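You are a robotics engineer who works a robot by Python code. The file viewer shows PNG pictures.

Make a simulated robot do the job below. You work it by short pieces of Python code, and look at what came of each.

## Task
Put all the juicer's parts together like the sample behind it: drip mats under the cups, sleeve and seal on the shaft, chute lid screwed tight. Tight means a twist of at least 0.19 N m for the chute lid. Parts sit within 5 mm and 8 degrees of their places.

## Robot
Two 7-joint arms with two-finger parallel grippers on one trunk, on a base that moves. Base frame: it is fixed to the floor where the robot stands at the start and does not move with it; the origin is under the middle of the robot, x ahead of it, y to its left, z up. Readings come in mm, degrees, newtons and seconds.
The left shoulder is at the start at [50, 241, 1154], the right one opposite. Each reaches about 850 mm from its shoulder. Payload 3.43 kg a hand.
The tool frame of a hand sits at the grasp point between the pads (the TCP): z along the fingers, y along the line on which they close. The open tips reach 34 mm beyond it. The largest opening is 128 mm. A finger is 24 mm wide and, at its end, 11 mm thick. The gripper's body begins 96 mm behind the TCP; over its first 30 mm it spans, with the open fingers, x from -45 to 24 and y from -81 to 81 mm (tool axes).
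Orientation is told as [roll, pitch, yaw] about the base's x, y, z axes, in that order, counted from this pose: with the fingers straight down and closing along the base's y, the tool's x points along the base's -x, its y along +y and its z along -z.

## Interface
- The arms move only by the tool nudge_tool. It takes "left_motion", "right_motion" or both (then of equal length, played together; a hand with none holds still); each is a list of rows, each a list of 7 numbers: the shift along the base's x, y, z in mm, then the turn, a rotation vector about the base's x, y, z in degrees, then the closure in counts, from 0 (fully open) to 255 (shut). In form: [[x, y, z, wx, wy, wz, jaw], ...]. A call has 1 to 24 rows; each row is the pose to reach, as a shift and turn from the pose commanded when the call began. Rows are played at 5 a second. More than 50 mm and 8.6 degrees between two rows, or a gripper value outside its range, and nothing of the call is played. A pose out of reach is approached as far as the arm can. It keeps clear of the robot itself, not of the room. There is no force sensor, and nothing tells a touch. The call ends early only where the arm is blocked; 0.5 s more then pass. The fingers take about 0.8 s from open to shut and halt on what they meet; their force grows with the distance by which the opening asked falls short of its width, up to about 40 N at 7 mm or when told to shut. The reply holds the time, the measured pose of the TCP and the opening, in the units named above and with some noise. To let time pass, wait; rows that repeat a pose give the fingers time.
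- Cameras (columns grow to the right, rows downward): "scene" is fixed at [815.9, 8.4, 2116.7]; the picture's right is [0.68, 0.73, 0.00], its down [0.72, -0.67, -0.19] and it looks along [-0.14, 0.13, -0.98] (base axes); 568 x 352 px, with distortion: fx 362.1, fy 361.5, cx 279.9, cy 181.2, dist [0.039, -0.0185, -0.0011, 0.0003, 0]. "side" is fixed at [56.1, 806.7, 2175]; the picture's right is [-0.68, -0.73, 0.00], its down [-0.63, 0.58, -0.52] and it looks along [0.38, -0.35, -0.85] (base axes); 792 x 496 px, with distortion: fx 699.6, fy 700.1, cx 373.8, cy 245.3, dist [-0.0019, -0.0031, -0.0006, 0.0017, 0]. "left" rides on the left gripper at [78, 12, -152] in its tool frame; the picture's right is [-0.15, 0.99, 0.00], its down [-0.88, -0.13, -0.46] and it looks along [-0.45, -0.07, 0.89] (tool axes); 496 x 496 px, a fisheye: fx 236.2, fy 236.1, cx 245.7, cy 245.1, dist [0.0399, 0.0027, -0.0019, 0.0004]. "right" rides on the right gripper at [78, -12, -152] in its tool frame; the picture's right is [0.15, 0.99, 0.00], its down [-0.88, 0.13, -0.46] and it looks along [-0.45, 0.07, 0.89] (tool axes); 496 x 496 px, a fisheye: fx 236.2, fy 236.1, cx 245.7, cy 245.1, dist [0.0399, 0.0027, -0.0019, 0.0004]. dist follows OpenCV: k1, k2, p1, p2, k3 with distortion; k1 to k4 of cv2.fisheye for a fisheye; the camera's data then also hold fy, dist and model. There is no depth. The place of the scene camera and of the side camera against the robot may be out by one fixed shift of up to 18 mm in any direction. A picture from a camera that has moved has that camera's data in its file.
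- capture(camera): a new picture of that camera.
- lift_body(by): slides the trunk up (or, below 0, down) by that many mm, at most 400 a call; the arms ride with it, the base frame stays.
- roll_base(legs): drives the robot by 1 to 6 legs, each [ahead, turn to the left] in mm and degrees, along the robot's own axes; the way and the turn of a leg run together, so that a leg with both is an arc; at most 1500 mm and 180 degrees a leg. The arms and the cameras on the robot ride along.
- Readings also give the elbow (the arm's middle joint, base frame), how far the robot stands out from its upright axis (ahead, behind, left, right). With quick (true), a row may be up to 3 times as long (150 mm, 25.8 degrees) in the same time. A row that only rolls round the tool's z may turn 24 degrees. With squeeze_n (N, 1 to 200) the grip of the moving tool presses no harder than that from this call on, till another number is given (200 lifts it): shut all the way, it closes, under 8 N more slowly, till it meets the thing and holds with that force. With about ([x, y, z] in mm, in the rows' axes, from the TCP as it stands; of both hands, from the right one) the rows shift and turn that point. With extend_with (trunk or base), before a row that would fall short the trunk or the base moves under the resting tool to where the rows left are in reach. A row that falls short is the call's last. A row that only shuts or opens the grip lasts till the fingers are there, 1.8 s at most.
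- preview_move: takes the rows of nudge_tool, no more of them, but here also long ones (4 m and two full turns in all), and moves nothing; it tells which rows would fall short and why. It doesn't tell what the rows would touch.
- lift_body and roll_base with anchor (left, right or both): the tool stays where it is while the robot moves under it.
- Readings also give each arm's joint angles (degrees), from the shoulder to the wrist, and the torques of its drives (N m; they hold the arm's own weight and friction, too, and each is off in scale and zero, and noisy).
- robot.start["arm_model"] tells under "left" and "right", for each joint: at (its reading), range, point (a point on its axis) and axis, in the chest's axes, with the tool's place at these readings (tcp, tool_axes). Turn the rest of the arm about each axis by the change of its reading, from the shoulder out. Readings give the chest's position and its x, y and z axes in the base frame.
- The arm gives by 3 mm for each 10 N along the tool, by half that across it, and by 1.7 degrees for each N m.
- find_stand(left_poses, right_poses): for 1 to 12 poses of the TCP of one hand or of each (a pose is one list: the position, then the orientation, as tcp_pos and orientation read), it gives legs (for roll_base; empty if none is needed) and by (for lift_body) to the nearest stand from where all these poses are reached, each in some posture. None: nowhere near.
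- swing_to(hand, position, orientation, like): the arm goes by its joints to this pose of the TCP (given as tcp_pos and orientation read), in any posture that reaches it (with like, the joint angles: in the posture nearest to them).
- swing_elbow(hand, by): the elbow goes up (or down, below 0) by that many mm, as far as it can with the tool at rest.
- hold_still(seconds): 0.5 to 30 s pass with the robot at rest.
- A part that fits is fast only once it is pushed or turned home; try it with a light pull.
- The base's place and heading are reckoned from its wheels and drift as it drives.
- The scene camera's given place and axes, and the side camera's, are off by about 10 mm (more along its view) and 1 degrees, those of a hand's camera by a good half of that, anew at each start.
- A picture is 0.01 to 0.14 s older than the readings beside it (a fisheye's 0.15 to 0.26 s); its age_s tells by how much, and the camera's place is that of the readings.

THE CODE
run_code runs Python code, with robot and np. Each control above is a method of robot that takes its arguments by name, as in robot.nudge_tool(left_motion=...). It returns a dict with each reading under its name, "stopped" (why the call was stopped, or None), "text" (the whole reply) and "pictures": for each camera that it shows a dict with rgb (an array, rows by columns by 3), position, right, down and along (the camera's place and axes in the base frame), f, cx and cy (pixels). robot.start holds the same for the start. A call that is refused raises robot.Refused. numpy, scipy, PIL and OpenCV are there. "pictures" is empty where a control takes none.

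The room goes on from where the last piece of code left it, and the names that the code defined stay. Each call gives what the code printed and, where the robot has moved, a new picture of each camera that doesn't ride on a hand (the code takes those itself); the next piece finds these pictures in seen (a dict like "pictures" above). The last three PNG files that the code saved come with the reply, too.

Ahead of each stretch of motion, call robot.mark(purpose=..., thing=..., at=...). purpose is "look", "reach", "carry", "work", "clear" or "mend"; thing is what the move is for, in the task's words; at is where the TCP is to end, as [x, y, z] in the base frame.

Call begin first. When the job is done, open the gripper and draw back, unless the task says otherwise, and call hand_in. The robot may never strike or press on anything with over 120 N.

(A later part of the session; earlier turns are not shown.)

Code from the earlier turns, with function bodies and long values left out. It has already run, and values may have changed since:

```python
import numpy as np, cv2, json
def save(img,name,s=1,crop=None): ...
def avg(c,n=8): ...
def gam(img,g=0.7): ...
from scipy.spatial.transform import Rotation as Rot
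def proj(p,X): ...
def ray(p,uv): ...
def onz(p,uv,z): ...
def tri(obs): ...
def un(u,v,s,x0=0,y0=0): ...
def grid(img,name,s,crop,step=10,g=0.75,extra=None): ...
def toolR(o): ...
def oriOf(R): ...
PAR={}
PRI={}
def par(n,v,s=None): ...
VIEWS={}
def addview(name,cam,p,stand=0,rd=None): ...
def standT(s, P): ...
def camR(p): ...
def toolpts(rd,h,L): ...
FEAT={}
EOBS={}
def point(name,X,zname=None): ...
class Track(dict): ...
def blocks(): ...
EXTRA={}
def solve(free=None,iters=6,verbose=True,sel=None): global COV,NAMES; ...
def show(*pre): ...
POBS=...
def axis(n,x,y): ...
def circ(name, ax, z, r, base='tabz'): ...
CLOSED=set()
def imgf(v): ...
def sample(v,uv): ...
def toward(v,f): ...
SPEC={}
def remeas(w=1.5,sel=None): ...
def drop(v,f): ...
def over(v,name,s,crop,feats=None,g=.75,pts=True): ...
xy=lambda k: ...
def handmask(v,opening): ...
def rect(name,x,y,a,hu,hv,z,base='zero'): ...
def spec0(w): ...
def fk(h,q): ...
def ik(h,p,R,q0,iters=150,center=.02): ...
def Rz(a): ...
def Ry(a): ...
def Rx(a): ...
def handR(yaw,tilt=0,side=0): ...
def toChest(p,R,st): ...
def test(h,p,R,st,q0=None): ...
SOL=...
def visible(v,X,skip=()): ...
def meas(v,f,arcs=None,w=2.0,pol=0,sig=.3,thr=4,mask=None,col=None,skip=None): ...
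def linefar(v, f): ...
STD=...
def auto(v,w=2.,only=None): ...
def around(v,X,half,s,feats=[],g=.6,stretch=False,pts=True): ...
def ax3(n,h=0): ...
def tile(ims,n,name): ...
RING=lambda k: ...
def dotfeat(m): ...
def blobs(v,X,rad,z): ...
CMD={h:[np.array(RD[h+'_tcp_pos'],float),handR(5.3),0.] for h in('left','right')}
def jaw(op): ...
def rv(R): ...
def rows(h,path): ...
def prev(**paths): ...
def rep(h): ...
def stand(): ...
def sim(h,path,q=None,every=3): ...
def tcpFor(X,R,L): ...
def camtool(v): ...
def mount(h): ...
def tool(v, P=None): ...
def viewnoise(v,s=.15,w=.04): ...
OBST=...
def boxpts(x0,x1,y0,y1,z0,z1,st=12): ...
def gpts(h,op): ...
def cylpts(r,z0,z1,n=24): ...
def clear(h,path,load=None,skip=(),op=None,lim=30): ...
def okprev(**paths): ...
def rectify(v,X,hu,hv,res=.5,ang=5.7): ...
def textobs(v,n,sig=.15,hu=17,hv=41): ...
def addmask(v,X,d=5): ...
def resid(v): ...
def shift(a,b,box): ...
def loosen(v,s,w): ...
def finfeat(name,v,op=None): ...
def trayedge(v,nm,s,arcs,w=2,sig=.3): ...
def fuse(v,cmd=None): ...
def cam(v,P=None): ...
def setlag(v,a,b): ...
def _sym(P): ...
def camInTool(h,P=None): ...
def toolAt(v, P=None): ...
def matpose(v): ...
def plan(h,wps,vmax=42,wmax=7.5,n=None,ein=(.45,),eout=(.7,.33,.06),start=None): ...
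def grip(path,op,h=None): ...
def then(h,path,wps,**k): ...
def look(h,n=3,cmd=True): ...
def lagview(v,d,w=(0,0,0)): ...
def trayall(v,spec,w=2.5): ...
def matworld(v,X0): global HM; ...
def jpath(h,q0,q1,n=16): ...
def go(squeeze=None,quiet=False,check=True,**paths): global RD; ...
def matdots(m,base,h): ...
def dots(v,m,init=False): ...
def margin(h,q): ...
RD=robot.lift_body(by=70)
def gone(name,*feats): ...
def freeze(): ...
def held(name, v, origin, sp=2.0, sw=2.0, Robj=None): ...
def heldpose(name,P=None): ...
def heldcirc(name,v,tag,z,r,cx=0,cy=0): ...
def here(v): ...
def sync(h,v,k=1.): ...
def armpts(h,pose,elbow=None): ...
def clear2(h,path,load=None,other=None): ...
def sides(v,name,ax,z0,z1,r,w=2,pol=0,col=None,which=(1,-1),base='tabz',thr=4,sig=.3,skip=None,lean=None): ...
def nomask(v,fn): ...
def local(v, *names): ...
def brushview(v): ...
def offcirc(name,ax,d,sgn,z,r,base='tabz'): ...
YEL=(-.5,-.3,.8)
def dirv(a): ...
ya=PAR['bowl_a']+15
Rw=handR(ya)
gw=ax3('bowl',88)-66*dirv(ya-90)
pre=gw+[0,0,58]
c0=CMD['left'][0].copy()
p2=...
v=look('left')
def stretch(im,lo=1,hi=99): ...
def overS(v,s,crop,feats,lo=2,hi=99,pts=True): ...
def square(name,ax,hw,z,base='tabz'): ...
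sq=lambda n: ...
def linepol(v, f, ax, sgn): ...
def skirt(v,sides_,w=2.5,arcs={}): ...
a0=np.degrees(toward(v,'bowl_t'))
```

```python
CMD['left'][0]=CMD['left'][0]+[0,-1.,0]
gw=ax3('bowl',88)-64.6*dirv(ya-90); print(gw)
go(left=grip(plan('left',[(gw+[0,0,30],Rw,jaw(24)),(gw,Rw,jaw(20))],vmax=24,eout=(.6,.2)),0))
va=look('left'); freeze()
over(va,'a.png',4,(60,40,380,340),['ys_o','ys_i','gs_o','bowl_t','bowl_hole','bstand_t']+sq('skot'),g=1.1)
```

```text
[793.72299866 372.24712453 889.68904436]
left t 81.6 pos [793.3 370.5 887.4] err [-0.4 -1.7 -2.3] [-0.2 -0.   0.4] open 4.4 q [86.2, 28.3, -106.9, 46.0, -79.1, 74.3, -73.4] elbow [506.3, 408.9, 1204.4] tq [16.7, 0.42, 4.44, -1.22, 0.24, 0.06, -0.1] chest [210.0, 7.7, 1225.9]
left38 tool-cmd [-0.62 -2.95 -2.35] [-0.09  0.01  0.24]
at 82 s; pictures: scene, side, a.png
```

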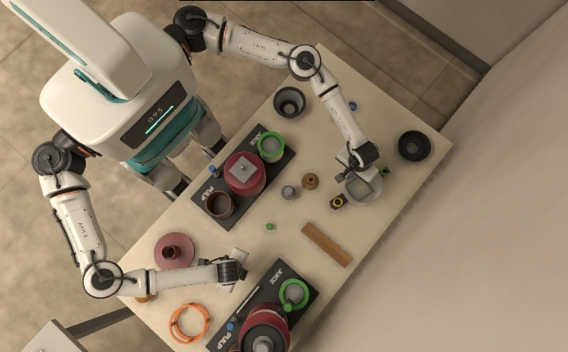

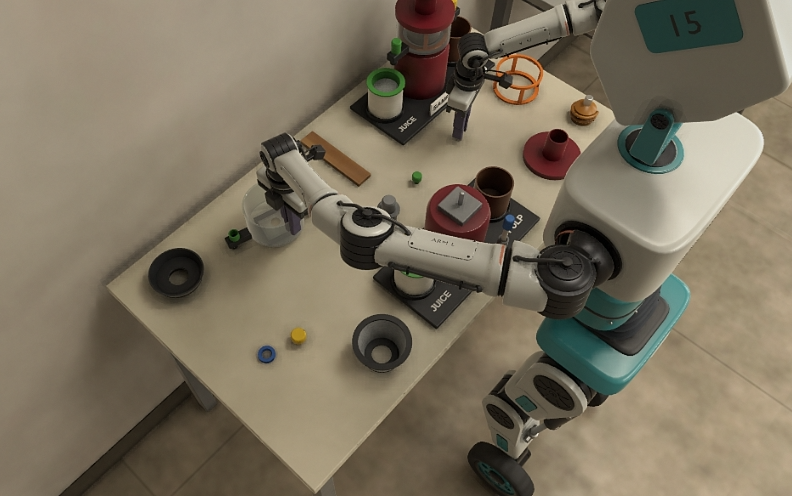

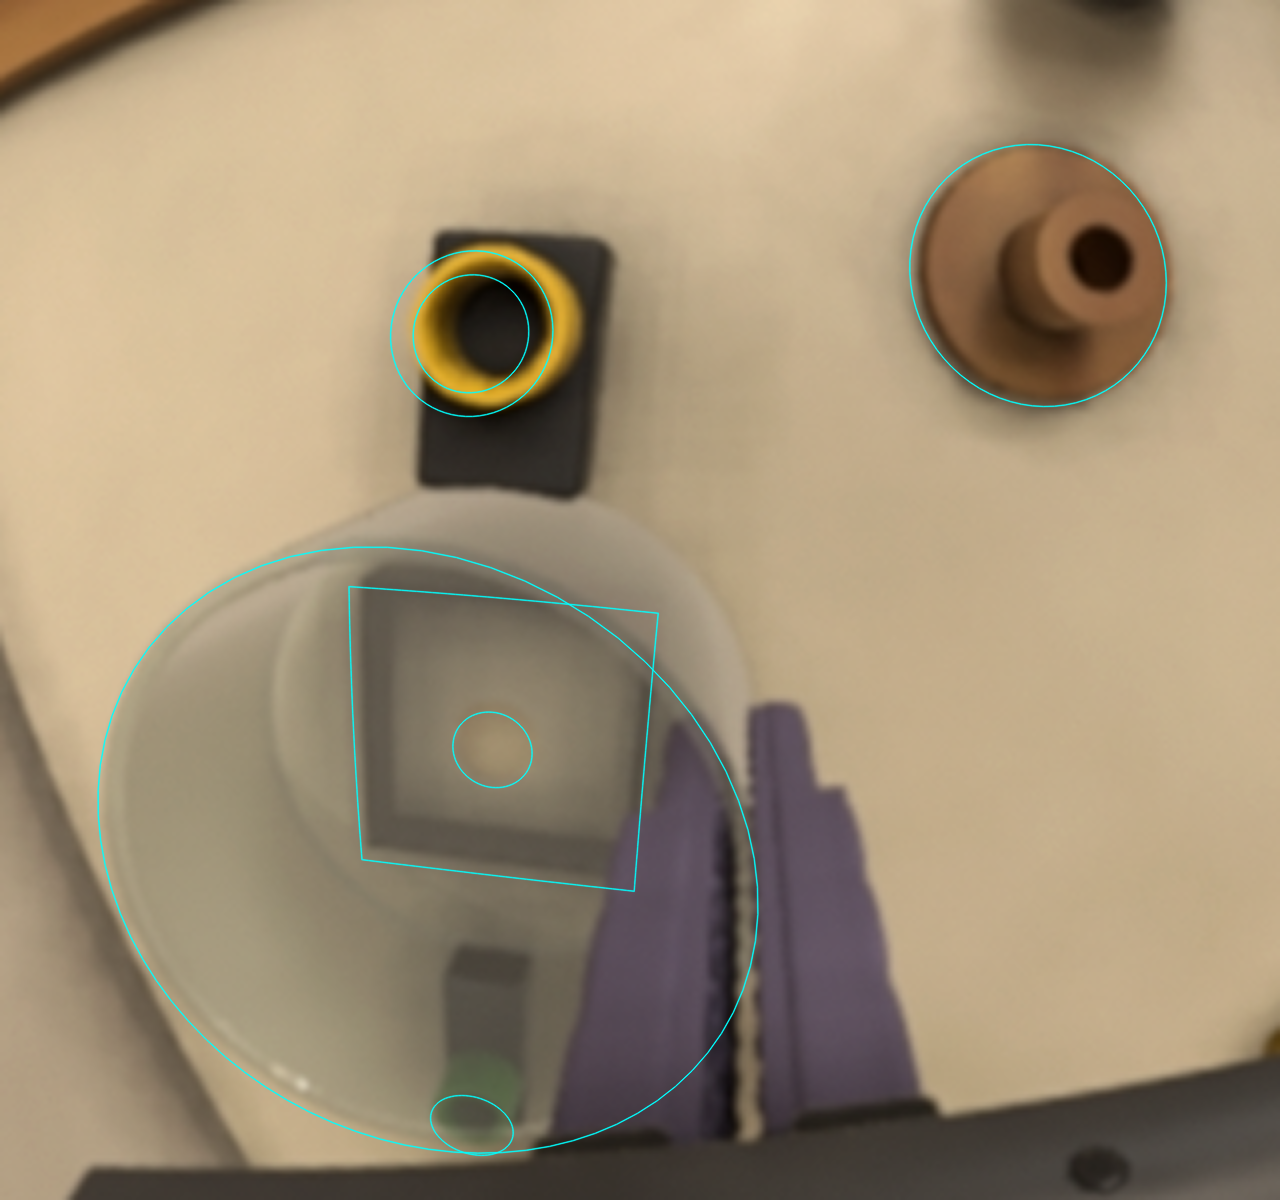

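```python
p_,R_=tool(va); Rbw0=R_.T@Rz(PAR['bowl_a']-90-1.5); Hbw=R_.T@(ax3('bowl')+[0,-2,0]-p_); print(Hbw)
gone('bowl');gone('gsp');gone('ysp'); SOL.pop('brush',None)
bl=np.vstack([cylpts(67,12,90,36),boxpts(-39,39,-39,39,0,12,20),boxpts(-18,18,-121,-67,2,51,10),boxpts(-13,13,67,116,2,51,10)])
load=Hbw+bl@Rbw0.T
def seatpose(o,Ro,X,yaw=None,R=None):
    Rt=Rz(yaw)@Ro.T if R is None else R; return np.array(X,float)-Rt@o,Rt
zseat=PAR['tabz']+PAR['plate_h']-13
tp,Rp=seatpose(Hbw,Rbw0,np.r_[ax3('J')[:2],zseat],PAR['plate_a']); print(tp,oriOf(Rp))
g=CMD['left'][0].copy()
pth=plan('left',[(g+[-4,-2,45],None),((735,320,1030),handR(100)),((620,205,1108),handR(107)),(tp+[15,18,78],Rp),(tp+[0,0,52],Rp)],vmax=36)
clear('left',pth,load,lim=40,op=5); clear2('left',pth,load); sim('left',pth+[(tp,Rp,255)],every=20); okprev(left=pth+[(tp,Rp,255)])
robot.mark(purpose='carry',thing='bowl',at=tp.round(1).tolist())
go(left=pth); v=look('left',6); lagview(v,(.3,.3,1.5))
held('Hw',v,Hbw,Robj=Rbw0,sp=3,sw=2)
def heldcirc(name,v,tag,z,r,cx=0,cy=0):
    f=f'{name}.{tag}@{v}'
    def fn(P,t):
        G=lambda k:(-P[k[1:]] if k[0]=='-' else P[k]) if isinstance(k,str) else k
        t=np.atleast_1d(t); p,R=toolAt(v,P); o,Ro=heldpose(name,P); W=R@Ro
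        a=t-np.arctan2(W[1,0],W[0,0]); return p+R@o+np.c_[G(cx)+G(r)*np.cos(a),G(cy)+G(r)*np.sin(a),np.full(len(t),G(z))]@W.T
    FEAT[f]=fn; CLOSED.add(f); return f
def heldline(name,v,tag,a,b):
    f=f'{name}.{tag}@{v}'; a=np.array(a,float);b=np.array(b,float)
    def fn(P,t):
        t=np.atleast_1d(t)[:,None]; p,R=toolAt(v,P); o,Ro=heldpose(name,P); return p+R@o+(a+(b-a)*t)@(R@Ro).T
    FEAT[f]=fn; return f
def bowlfeats(v):
    F={k:heldcirc('Hw',v,k,*a) for k,a in dict(yo=('ys_o_h','ys_o_r',0,'-ysp_d'),yi=('ys_o_h','ys_i_r',0,'-ysp_d'),go=('ys_o_h','gs_o_r',0,'gsp_d'),t=('bowl_t_h','bowl_t_r'),hole=('bowl_hole_h','bowl_hole_r'),fl=('bowl_fl_h','bowl_i_r')).items()}
    so,si,sh=PAR['sk_o'],PAR['sk_i'],PAR['sk_h']
    F.update(of=heldline('Hw',v,'of',(so,so,sh),(so,-so,sh)),ol=heldline('Hw',v,'ol',(-so,so,sh),(so,so,sh)),If=heldline('Hw',v,'if',(si,si,0),(si,-si,0)),il=heldline('Hw',v,'il',(-si,si,0),(si,si,0)))
    return F
F=bowlfeats(v)
over(v,'a.png',4,(40,20,420,340),list(F.values())+['hold_o','cupP_t','svJ_o','shaft_t']+sq('plate'),g=.9)
```

```text
[ -0.75902337 -65.32289365  85.63464192]
[ 488.28751978   83.48927042 1034.93414511] [1.27606096e-02 8.80519613e-02 1.12601344e+02]
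clear 18 rows {'load/shaft': (-2.4, 17.7), 'load/table': (7.5, 0.0), 'load/plate': (37.6, 17.7)}
hands apart (126, 13)
0 [793. 372. 905.] [  87   30 -104   48  -81   77  -73] 0.0 elbow [ 503.  413. 1207.]
18 [ 488.   83. 1035.] [ 114   22 -102  128  -73   75   28] 0.0 elbow [ 498.  375. 1344.]
left t 85.5 pos [ 486.8   84.7 1086.4] err [-1.5  1.2 -0.5] [-0.2  0.4  0.1] open 4.4 q [121.3, 23.4, -98.5, 125.2, -63.4, 77.4, 24.2] elbow [478.3, 382.6, 1375.6] tq [10.57, 1.27, 5.51, -3.31, -0.22, 0.04, -0.06] chest [209.8, 9.5, 1227.9]
left39 tool-cmd [-1.71  0.55 -0.4 ] [-0.13  0.21  0.08]
at 86 s; pictures: scene, side, a.png
```

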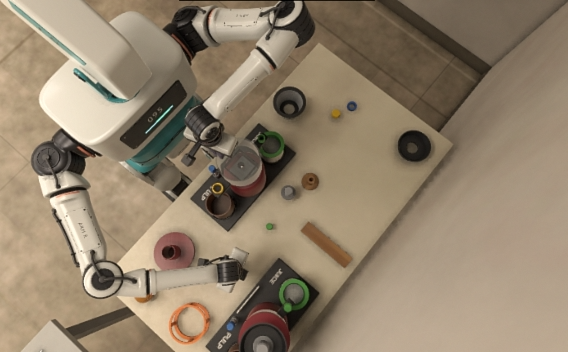

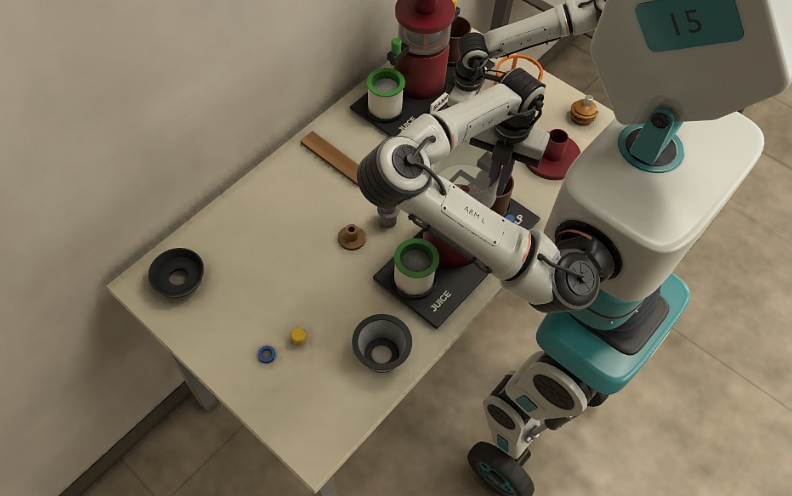

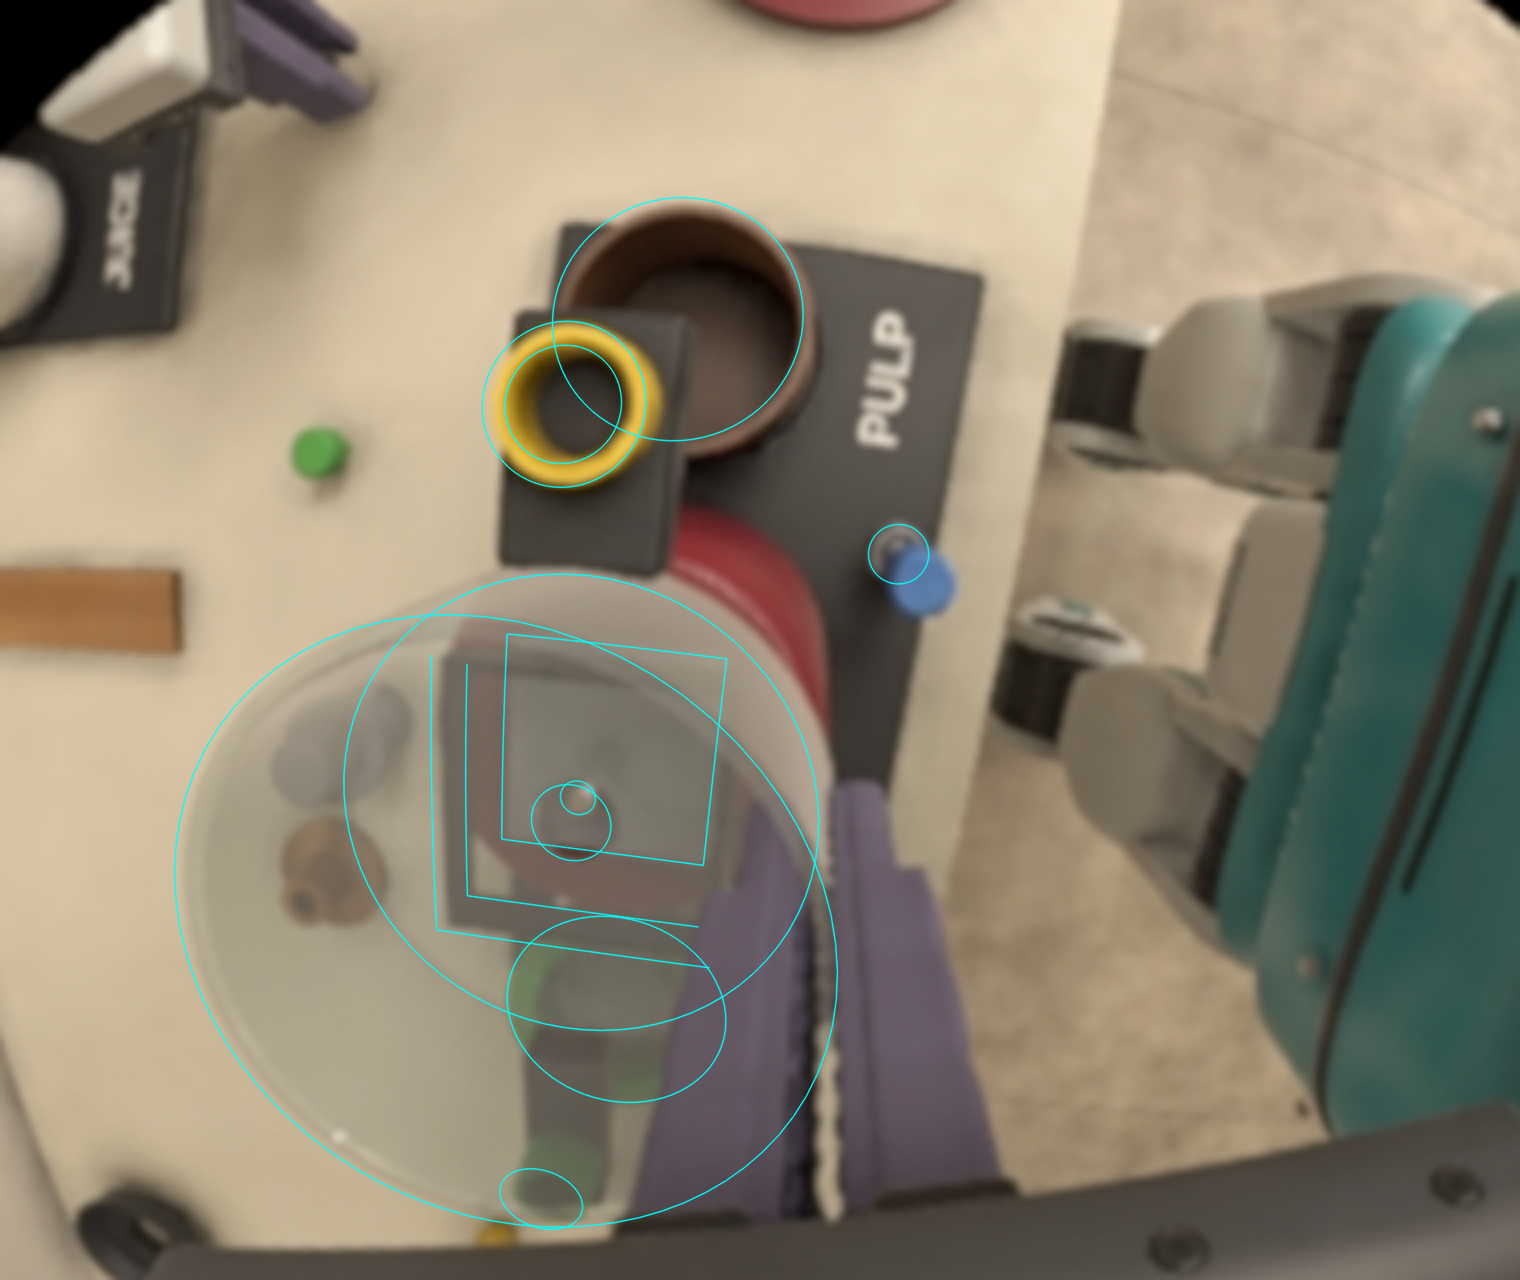

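```python
v39=v; p_,R_=toolAt(v); addmask(v,p_+(Hbw+np.vstack([cylpts(69,12,90,36)])@Rbw0.T)@R_.T); addmask(v,p_+(Hbw+boxpts(-20,20,-123,-67,2,51,10)@Rbw0.T)@R_.T)
textobs(v,'tP'); textobs(v,'tS',hu=14); trayall(v,{'r':[(.62,.95)],'n':[(.05,.3)]}); trayedge(v,'stray','n',[(.75,.97)]); trayedge(v,'stray','l',[(.03,.3)])
local(v); resid(v); show(v)
vs=look('side'); vc=look('scene')
tile([around(v,ax3('cupP',100),45,6,['cupP_t','cupP_i','ringP_lip'],pts=False),around('left35',ax3('cupP',100),45,6,['cupP_t','cupP_i','ringP_lip']),around('left36',ax3('cupP',100),45,6,['cupP_t','cupP_i','ringP_lip']),around(vc,ax3('cupP',60),22,12,['cupP_t','cupP_i']),around('scene31',ax3('cupP',60),22,12,['cupP_t','cupP_i']),around('side30',ax3('cupP',60),30,9,['cupP_t','cupP_i'])],3,'a.png')
```

```text
tP [ 0.12 -0.29]; tS [0.07 0.08]; tray.r@left39 28 -0.03 0.08; tray.n@left39 43 -0.02 0.1; stray.n@left39 18 0.11 0.13; stray.l@left39 14 0.0 0.06; 
left39_dx=0.2(0.3) left39_wx=-0.1(0.0) left39_dy=-0.4(0.3) left39_wy=-0.1(0.0) left39_dz=0.3(0.3) left39_wz=0.0(0.0) left39_lag=0.5(0.2)
at 86 s; pictures: a.png
```

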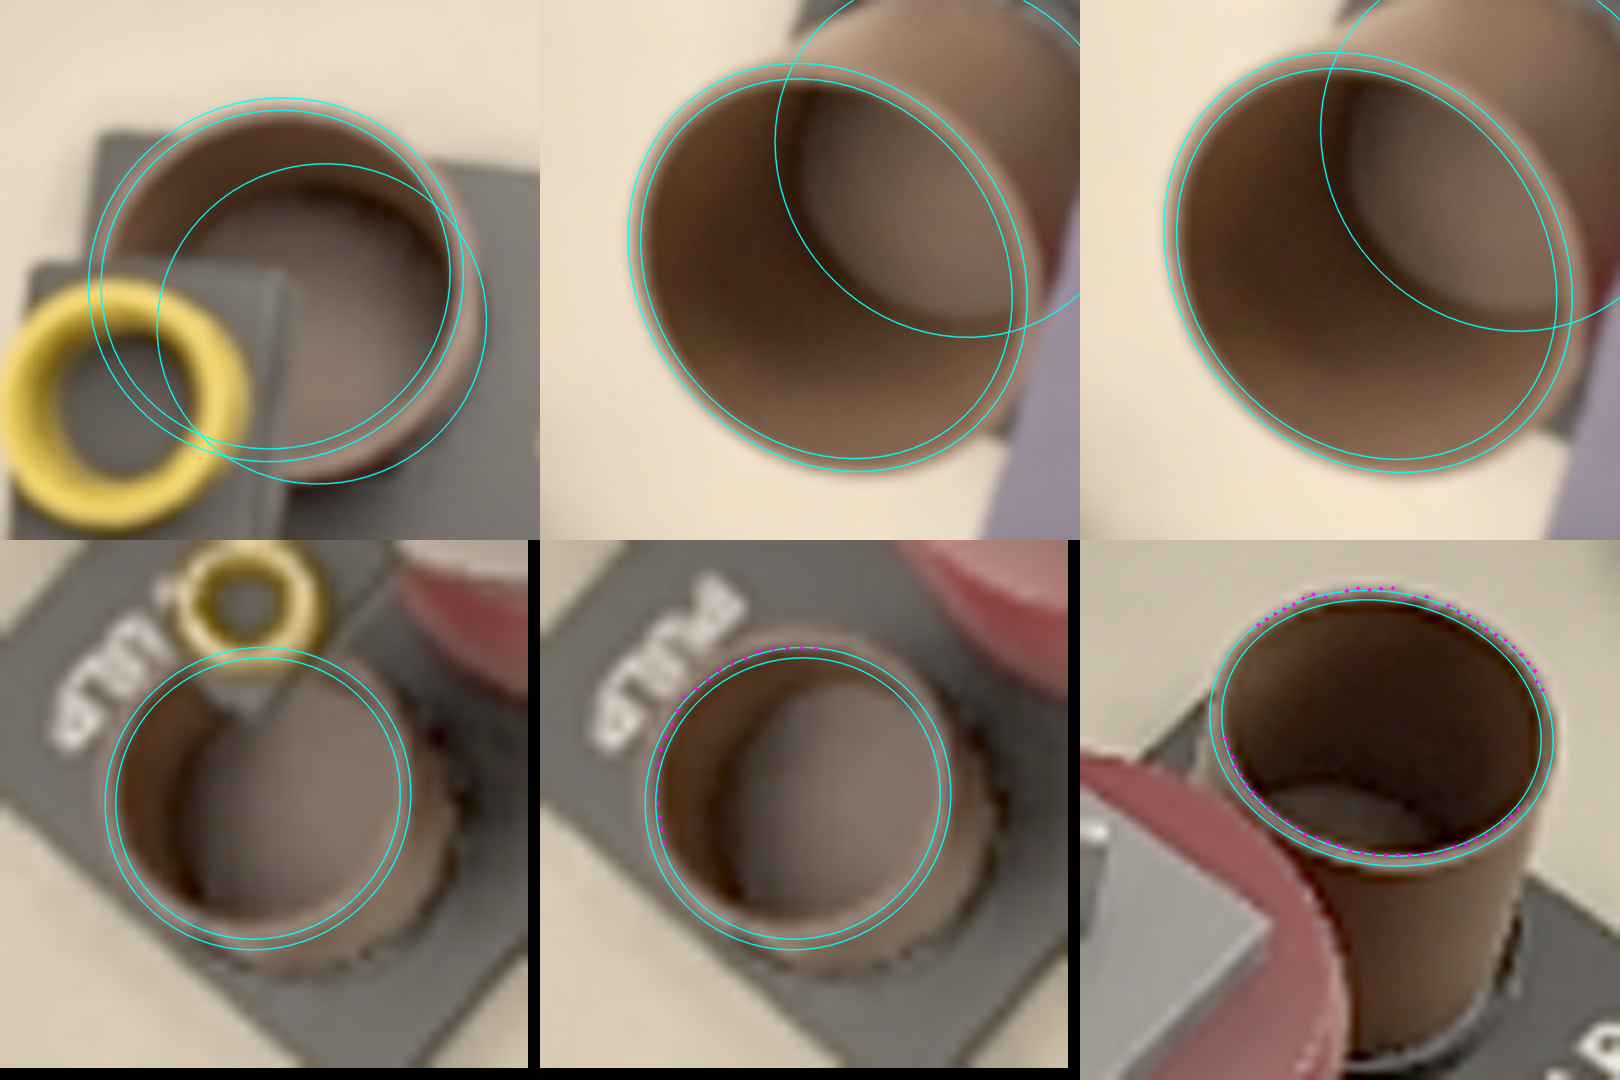

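```python
for k in list(EOBS):
    if k[1].startswith('cupP'): drop(*k)
def tcirc(name,ax,z,r,base='trayz'):
    # circle on a leaning axis: ax_x/y at height 0, lean in mm per 100
    if ax+'_lx' not in PAR: par(ax+'_lx',0,10); par(ax+'_ly',0,10)
    def fn(P,t):
        G=lambda k:P[k] if isinstance(k,str) else k
        t=np.atleast_1d(t); n=np.array([P[ax+'_lx']/100,P[ax+'_ly']/100,1]); n/=np.linalg.norm(n); e1=np.cross([0,1,0],n); e1/=np.linalg.norm(e1); e2=np.cross(n,e1)
        return np.array([P[ax+'_x'],P[ax+'_y'],P[base]+P[ax+'_z0']])+n*G(z)+G(r)*(np.cos(t)[:,None]*e1+np.sin(t)[:,None]*e2)
    FEAT[name]=fn; CLOSED.add(name)
par('cupP_z0',8,10); par('cup_H',82.5,.3); par('cup_ro',43,.2); par('cup_ri',39.6,.2)
tcirc('cupP_t','cupP','cup_H','cup_ro');tcirc('cupP_i','cupP','cup_H','cup_ri');tcirc('cupP_b','cupP',0,'cup_ro');tcirc('cupP_m','cupP',6,'cup_ro')
PAR['cupP_x'],PAR['cupP_y']=559.5,-23
textobs('left36','tP')
meas(v,'cupP_i',None,3,1,thr=3)
for a in('left35','left36'): meas(a,'cupP_t',[(100,260)],3,1); meas(a,'cupP_i',[(-80,80)],3,1)
meas('scene31','cupP_i',[(60,300)],2,1); meas('side30','cupP_t',[(120,240)],2,1); meas('left29','cupP_t',[(130,250)],2.5,1); meas('right32','cupP_i',[(-70,70)],3,1); meas('right32','cupP_t',[(110,250)],3,1,skip=('cupP',))
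def fitonly(*names,iters=6):
    pre=tuple(n+'_' for n in names); solve(free=lambda n:n.startswith(pre),sel=lambda a,f:f.startswith(names),verbose=False,iters=iters)
fitonly('cupP'); remeas(1.5,lambda a,f:f.startswith('cupP')); fitonly('cupP'); show('cupP','ringP_x','ringP_y'); print('top centre',FEAT['cupP_t'](PAR,[0,np.pi]).mean(0))
fs=['cupP_t','cupP_i','cupP_m']
tile([around(v,ax3('cupP',100),45,6,fs),around('left36',ax3('cupP',70),54,5,fs),around('right32',ax3('cupP',60),54,5,fs),around('scene31',ax3('cupP',60),22,12,fs),around('side30',ax3('cupP',60),30,9,fs),around('right32',ax3('cupP',20),34,8,[],g=.5)],3,'a.png')
```

```text
cupP_x=562.5(0.3) cupP_y=-26.6(0.3) cupP_t_h=88.1 cupP_z0=7.7(0.1) cupP_lx=-0.2(0.3) cupP_ly=2.1(0.4)
ringP_x=561.2
ringP_y=-25.4
top centre [562.34460882 -24.90396636 903.71519123]
at 86 s; pictures: a.png
```

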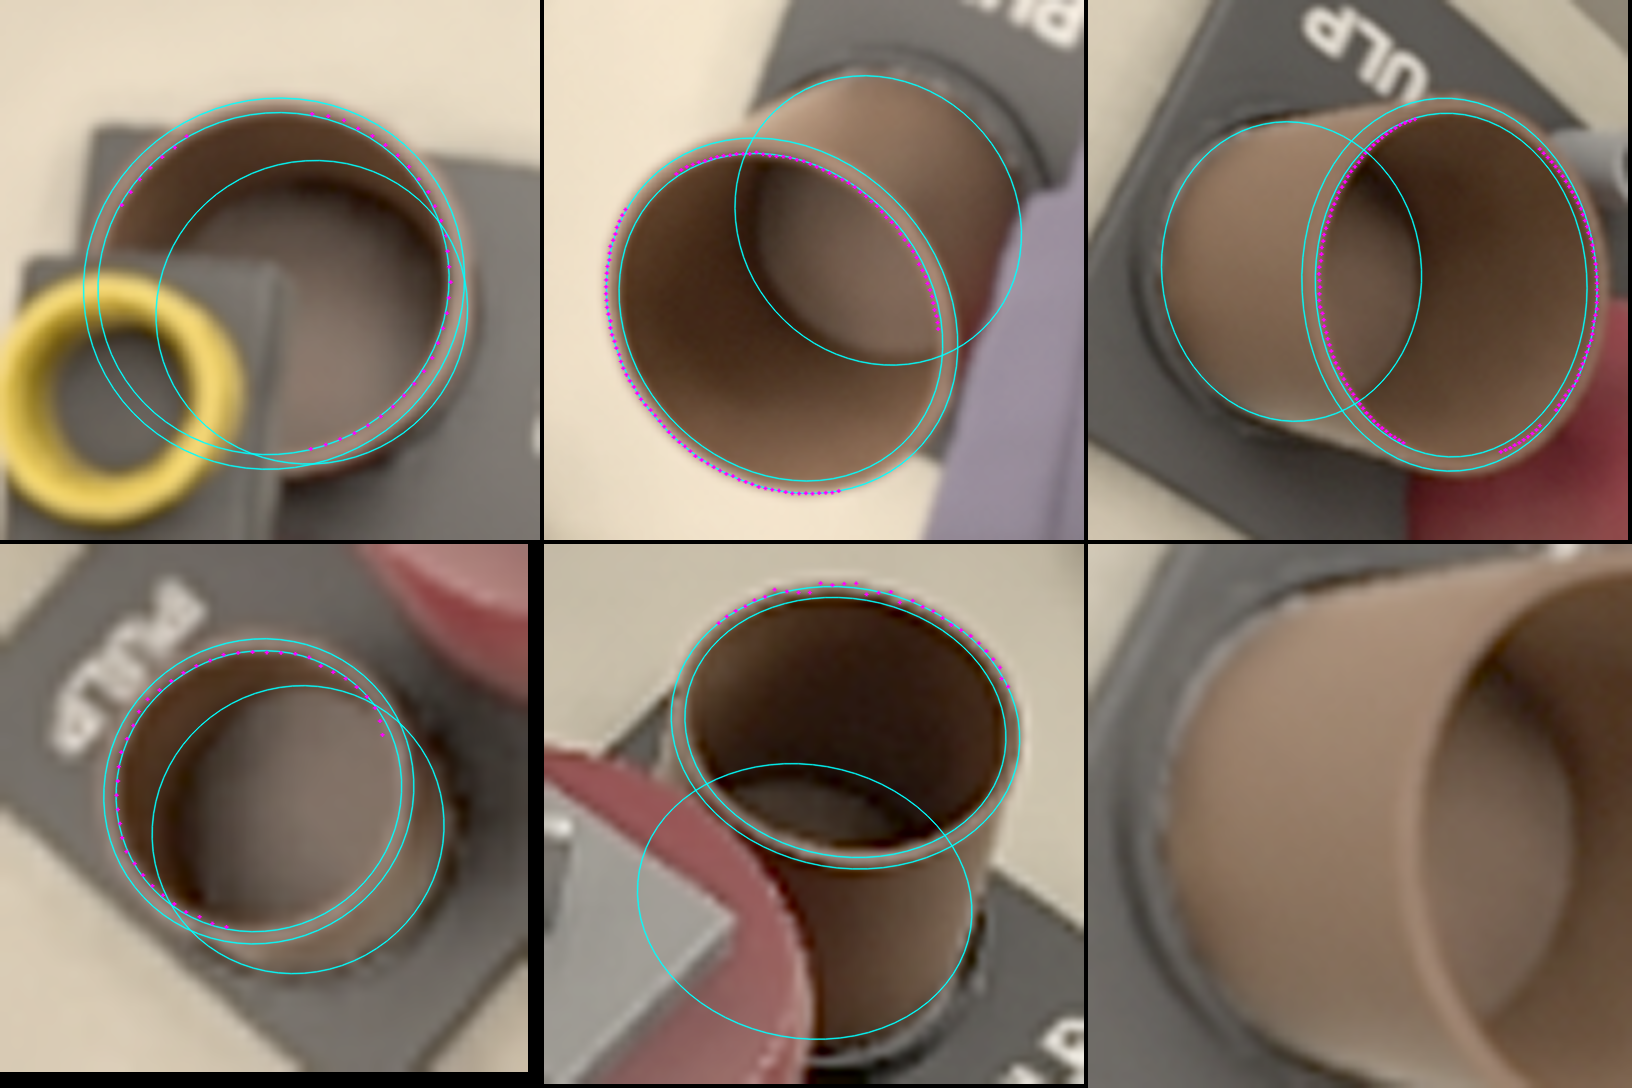

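```python
def hpol(v,f,ctr,sgn):
    X=FEAT[f](PAR,[.5,.501]); q=proj(cam(v),X); dd=q[1]-q[0]; n=np.array([-dd[1],dd[0]]); out=X[0]-ctr; out[2]=0
    return sgn*np.sign(n@(proj(cam(v),X[0]+out*.01)[0]-q[0]))
def heldworld(name,v,now=False):
    p,R=here(v) if now else toolAt(v); o,Ro=heldpose(name); return p+R@o,R@Ro
def bowlmeas(v,F,w=3,full=False):
    def fn():
        ctr=heldworld('Hw',v)[0]; a0=np.degrees(toward(v,F['t'])); yw=oriOf(toolAt(v)[1])[2]-94.8
        meas(v,F['yo'],[(90,270)],w,col=(.3,0,-.6),thr=3); meas(v,F['yi'],[(-80,80)],w,col=(.6,.5,-.3))
        meas(v,F['of'],[(.12,.85)],w,hpol(v,F['of'],ctr,1),thr=1.5,sig=.4); meas(v,F['ol'],[(.75,.95)] if not full else [(.45,.9)],w,hpol(v,F['ol'],ctr,1),thr=1.5,sig=.4)
        meas(v,F['t'],[(-50+yw-a0,70+yw-a0)],w+1,col=(.7,0,-.7),thr=.5,sig=.5)
        if full:
            meas(v,F['If'],[(.15,.85)],w,hpol(v,F['If'],ctr,-1),thr=1.5,sig=.4); meas(v,F['il'],[(.45,.9)],w,hpol(v,F['il'],ctr,-1),thr=1.5,sig=.4); meas(v,F['hole'],None,w,col=(-.7,0,.7),thr=.6)
    nomask(v,fn)
def rephw(v):
    X,W=heldworld('Hw',v,True); e=Rot.from_matrix(W).as_euler('xyz',degrees=True); print(v,'bowl',X.round(2),'tilt',e[:2].round(2),'yaw',e[2].round(2),'| plate',ax3('J',PAR['plate_h']).round(2),round(PAR['plate_a'],2)); return X,W
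F0=bowlfeats(va)
for w in(4,2,1.5): bowlmeas(va,F0,w,True); fitonly('Hw')
show('Hw'); rephw(va); imA=overS(va,4,(70,80,270,340),list(F0.values()),8,97)
for k in list(EOBS):
    if k[0]==va and k[1].startswith('Hw'): drop(*k)
for a in 'xyz': PRI['Hw_h'+a]=(PAR['Hw_h'+a],.7); PRI['Hw_w'+a]=(PAR['Hw_w'+a],.5)
for w in(2.5,1.5): bowlmeas(v,F,w); fitonly('Hw')
show('Hw'); resid(v); rephw(v)
tile([imA,overS(v,4,(70,80,270,340),list(F.values())+['shaft_t'],8,97)],2,'a.png')
```

```text
Hw_hx=-0.3(0.2) Hw_wx=-0.8(0.2) Hw_hy=-62.7(0.2) Hw_wy=0.7(0.3) Hw_hz=85.5(0.4) Hw_wz=-0.1(0.1)
left38 bowl [855.5  374.94 801.78] tilt [-0.94  0.51] yaw -12.04 | plate [548.33 109.17 962.28] 5.46
Hw_hx=0.1(0.2) Hw_wx=-0.9(0.2) Hw_hy=-62.1(0.2) Hw_wy=1.1(0.3) Hw_hz=85.3(0.3) Hw_wz=-0.1(0.1)
tP [ 0.12 -0.29]; tS [0.07 0.08]; tray.r@left39 28 -0.03 0.08; tray.n@left39 43 -0.02 0.1; stray.n@left39 18 0.11 0.13; stray.l@left39 14 0.0 0.06; cupP_i 38 -0.18 0.28; Hw.yi@left39 34 0.07 0.24; Hw.of@left39 41 -0.05 0.23; Hw.ol@left39 11 -0.11 0.09; Hw.t@left39 70 -0.15 0.49; 
left39 bowl [ 544.08  106.78 1001.21] tilt [-1.51  0.71] yaw 5.71 | plate [548.33 109.17 962.28] 5.46
at 86 s; pictures: a.png
```

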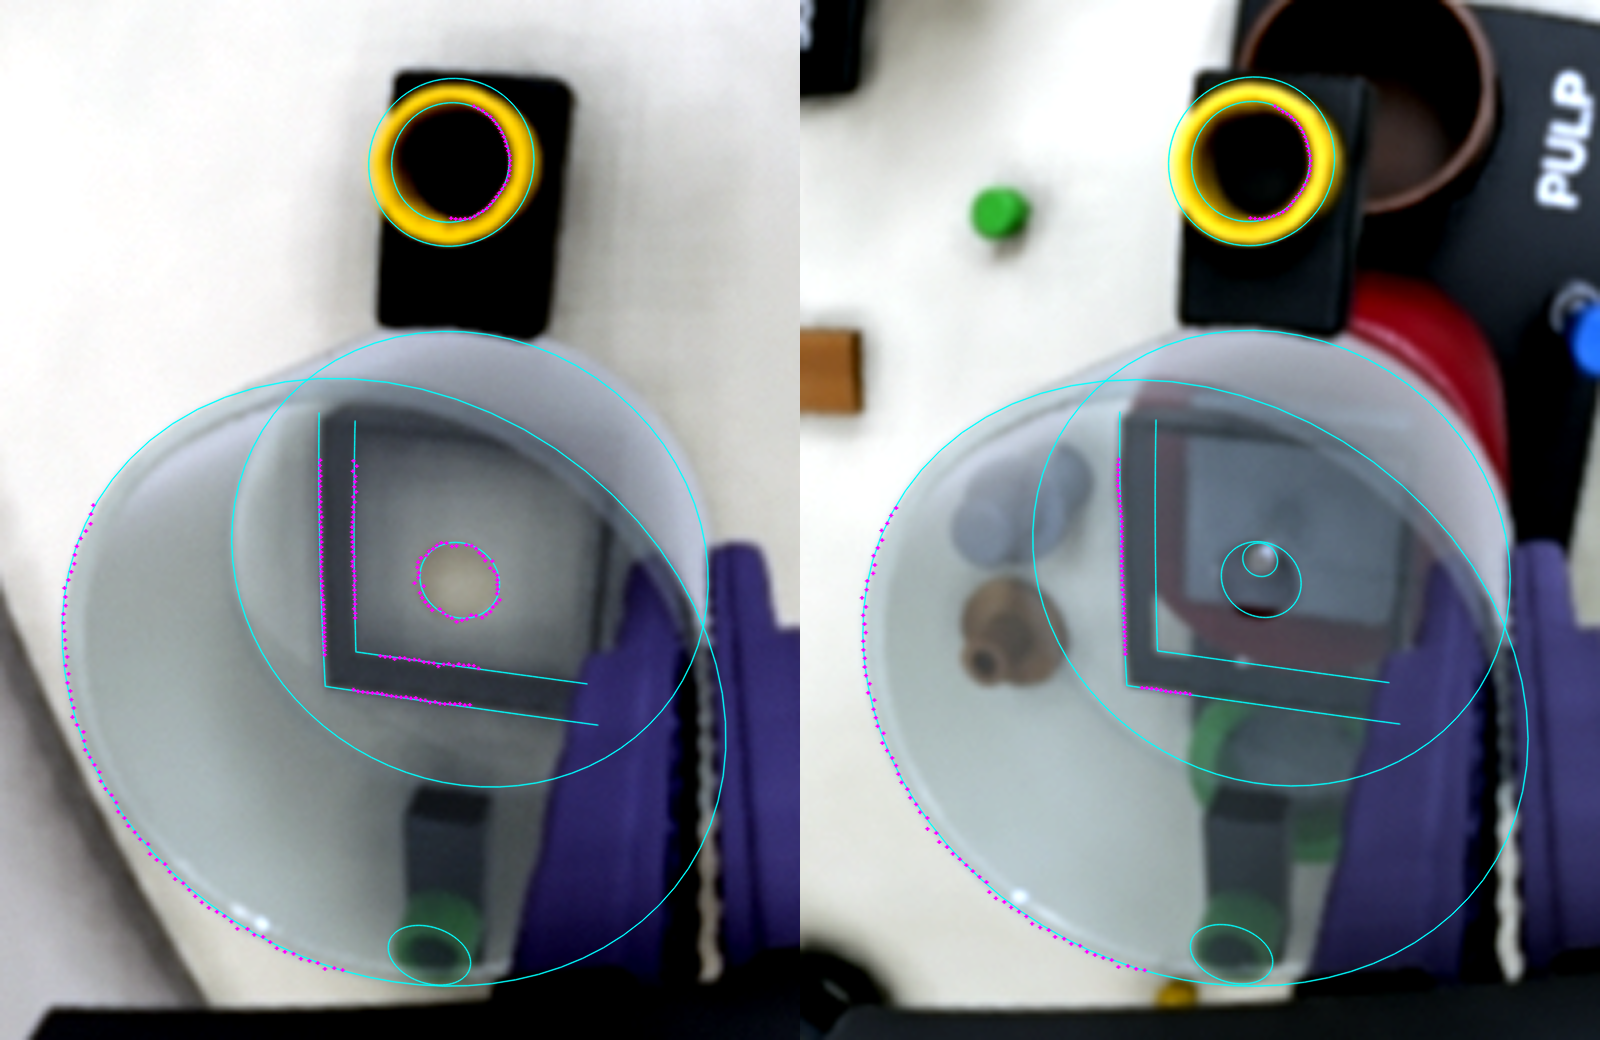

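```python
def moveheld(h,X,W,Xt,Wt,k=1.):
    # command pose that takes the held thing from (X,W) to (Xt,Wt)
    D=Wt@W.T; p,R,j=CMD[h]; return Xt+D@(p-X),D@R
X,W=heldworld('Hw',v,True); Wt=Rz(PAR['plate_a'])@Rot.from_euler('xyz',[-.5,.25,0],degrees=True).as_matrix()
Xt=ax3('J',PAR['plate_h']+5); pt,Rt=moveheld('left',X,W,Xt,Wt); pt=pt-[.5,-.2,0]; print(pt-CMD['left'][0])
go(left=plan('left',[(pt+[0,0,26],Rt),(pt,Rt)],vmax=10,eout=(.6,.25,.06)))
v=look('left',6); p_,R_=toolAt(v); addmask(v,p_+(Hbw+cylpts(69,12,90,36)@Rbw0.T)@R_.T); addmask(v,p_+(Hbw+boxpts(-20,20,-123,-67,2,51,10)@Rbw0.T)@R_.T)
textobs(v,'tP'); trayall(v,{'r':[(.62,.95)],'n':[(.05,.3)]}); trayedge(v,'stray','n',[(.75,.97)]); trayedge(v,'stray','l',[(.03,.3)]); textobs(v,'tS',hu=14)
local(v); F=bowlfeats(v)
for w in(2,1.5): bowlmeas(v,F,w); fitonly('Hw')
resid(v); show('Hw',v); rephw(v)
tile([overS(v,8,(130,165,240,270),[],8,97),overS(v,8,(130,165,240,270),[F[k] for k in('of','ol','If','il','hole')]+['shaft_t']+sq('plate'),8,97)],2,'a.png')
```

```text
[  3.11097033   1.28628323 -34.71434524]
left t 87.2 pos [ 490.1   84.9 1051.5] err [-1.3  0.1 -0.7] [-0.1  0.1  0.2] open 4.4 q [118.2, 21.3, -102.4, 126.3, -69.4, 74.7, 26.4] elbow [490.2, 369.5, 1365.2] tq [10.74, 0.74, 5.88, -2.83, -0.25, 0.08, -0.01] chest [209.7, 9.4, 1227.9]
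left42 tool-cmd [-0.97 -1.25 -1.16] [-0.07  0.07  0.08]
tP [ 0.11 -0.14]; tS [-0.06  0.06]; tray.r@left42 31 0.03 0.05; tray.n@left42 47 -0.05 0.11; stray.n@left42 8 0.12 0.05; stray.l@left42 9 0.03 0.06; Hw.yi@left42 34 0.06 0.29; Hw.of@left42 39 -0.08 0.37; Hw.ol@left42 11 -0.08 0.11; Hw.t@left42 70 -0.04 0.4; 
Hw_hx=0.1(0.2) Hw_wx=-1.0(0.2) Hw_hy=-62.0(0.2) Hw_wy=1.1(0.2) Hw_hz=85.2(0.3) Hw_wz=-0.1(0.1)
left42_dx=0.2 left42_wx=-0.0 left42_dy=-0.1 left42_wy=-0.1 left42_dz=0.5 left42_wz=0.0
left42 bowl [548.86 108.3  967.06] tilt [-0.43  0.12] yaw 5.42 | plate [548.33 109.17 962.28] 5.46
at 87 s; pictures: scene, side, a.png
```

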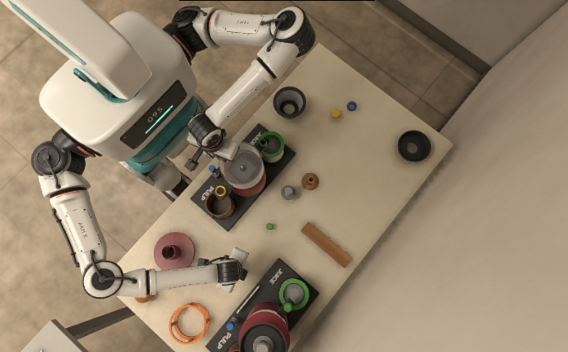

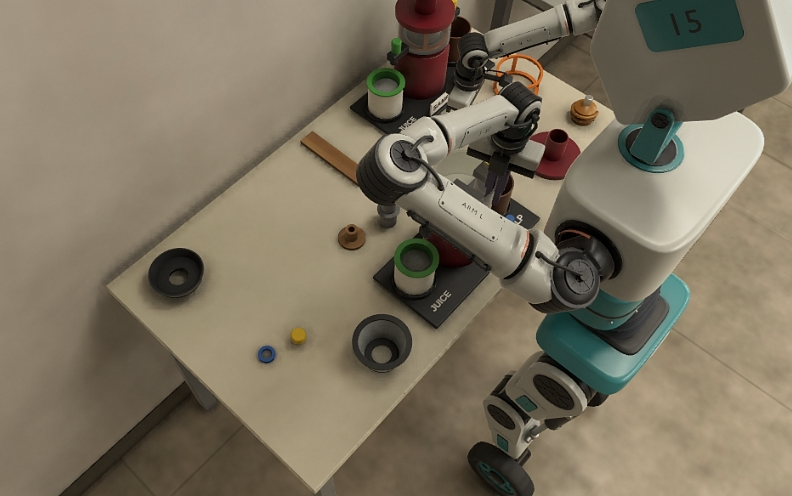

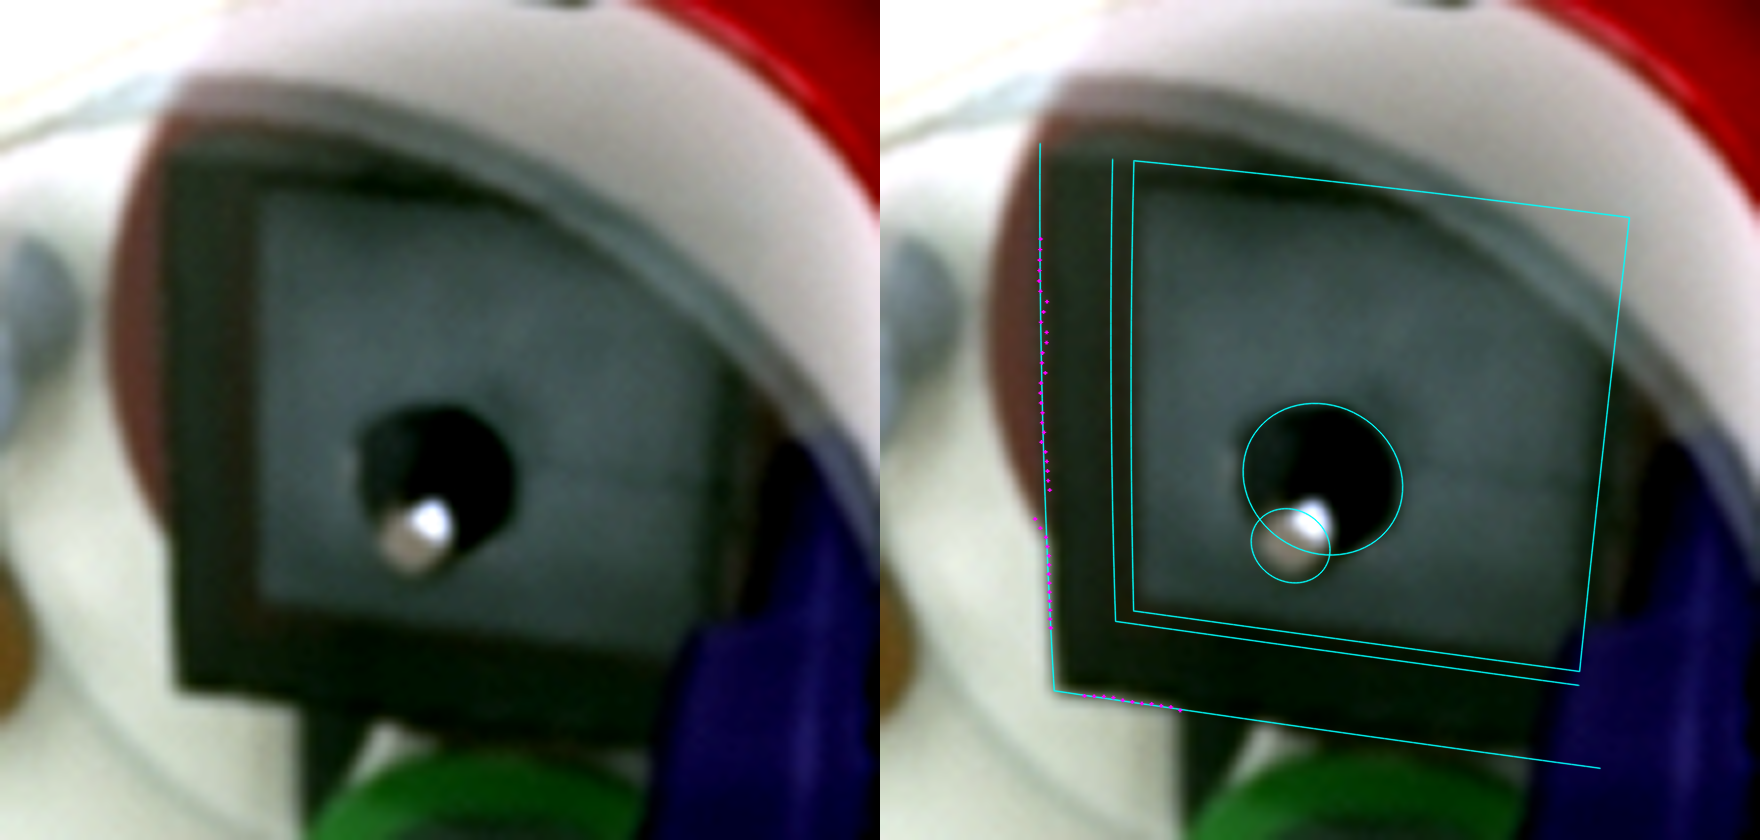

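```python
c0=CMD['left'][0]+[-.7,.6,0]; z0=here(v)[0][2]; cz=c0[2]
go(left=plan('left',[(c0+[0,0,-2],None),(c0+[0,0,-10],None)],vmax=4,eout=(.5,)))
e=RD['left_tcp_pos'][2]-(z0-10); print('late by',e)
if e<1.6:
    go(left=plan('left',[(c0+[0,0,-20],None)],vmax=5,ein=(),eout=(.5,)))
    print('late by',RD['left_tcp_pos'][2]-(z0-20))
v=look('left',4); textobs(v,'tP'); trayall(v,{'r':[(.62,.95)],'n':[(.05,.3)]}); loosen(v,.5,.12); lagview(v,(0,0,1)); local(v); F=bowlfeats(v)
for a in 'xyz': PRI['Hw_h'+a]=(PAR['Hw_h'+a],1.5); PRI['Hw_w'+a]=(PAR['Hw_w'+a],1)
for k in list(EOBS):
    if k[1].startswith('Hw'): drop(*k)
for w in(2,1.5): bowlmeas(v,F,w); fitonly('Hw')
show('Hw'); rephw(v)
overS(v,4,(70,80,270,340),list(F.values())+['shaft_t'],8,97); tile([overS(v,4,(70,80,270,340),list(F.values())+['shaft_t'],8,97)],1,'a.png')
```

```text
left t 88.8 pos [ 490.6   84.7 1043.4] err [-0.1 -0.7  1.2] [-0.3  0.2 -0.1] open 4.4 q [117.3, 21.4, -103.4, 126.9, -70.9, 73.8, 26.7] elbow [493.9, 371.9, 1359.5] tq [10.81, 1.93, 5.3, -3.16, -0.32, 0.51, -0.01] chest [209.6, 9.3, 1227.9]
late by 1.8919961613314626
left43 tool-cmd [-0.74 -0.87  0.51] [-0.19  0.13 -0.08]
Hw_hx=0.1(0.3) Hw_wx=-1.1(0.3) Hw_hy=-61.8(0.3) Hw_wy=1.2(0.4) Hw_hz=84.9(0.5) Hw_wz=-0.1(0.1)
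left43 bowl [547.33 108.21 958.21] tilt [-0.72  0.44] yaw 5.26 | plate [548.33 109.17 962.28] 5.46
at 89 s; pictures: scene, side, a.png
```

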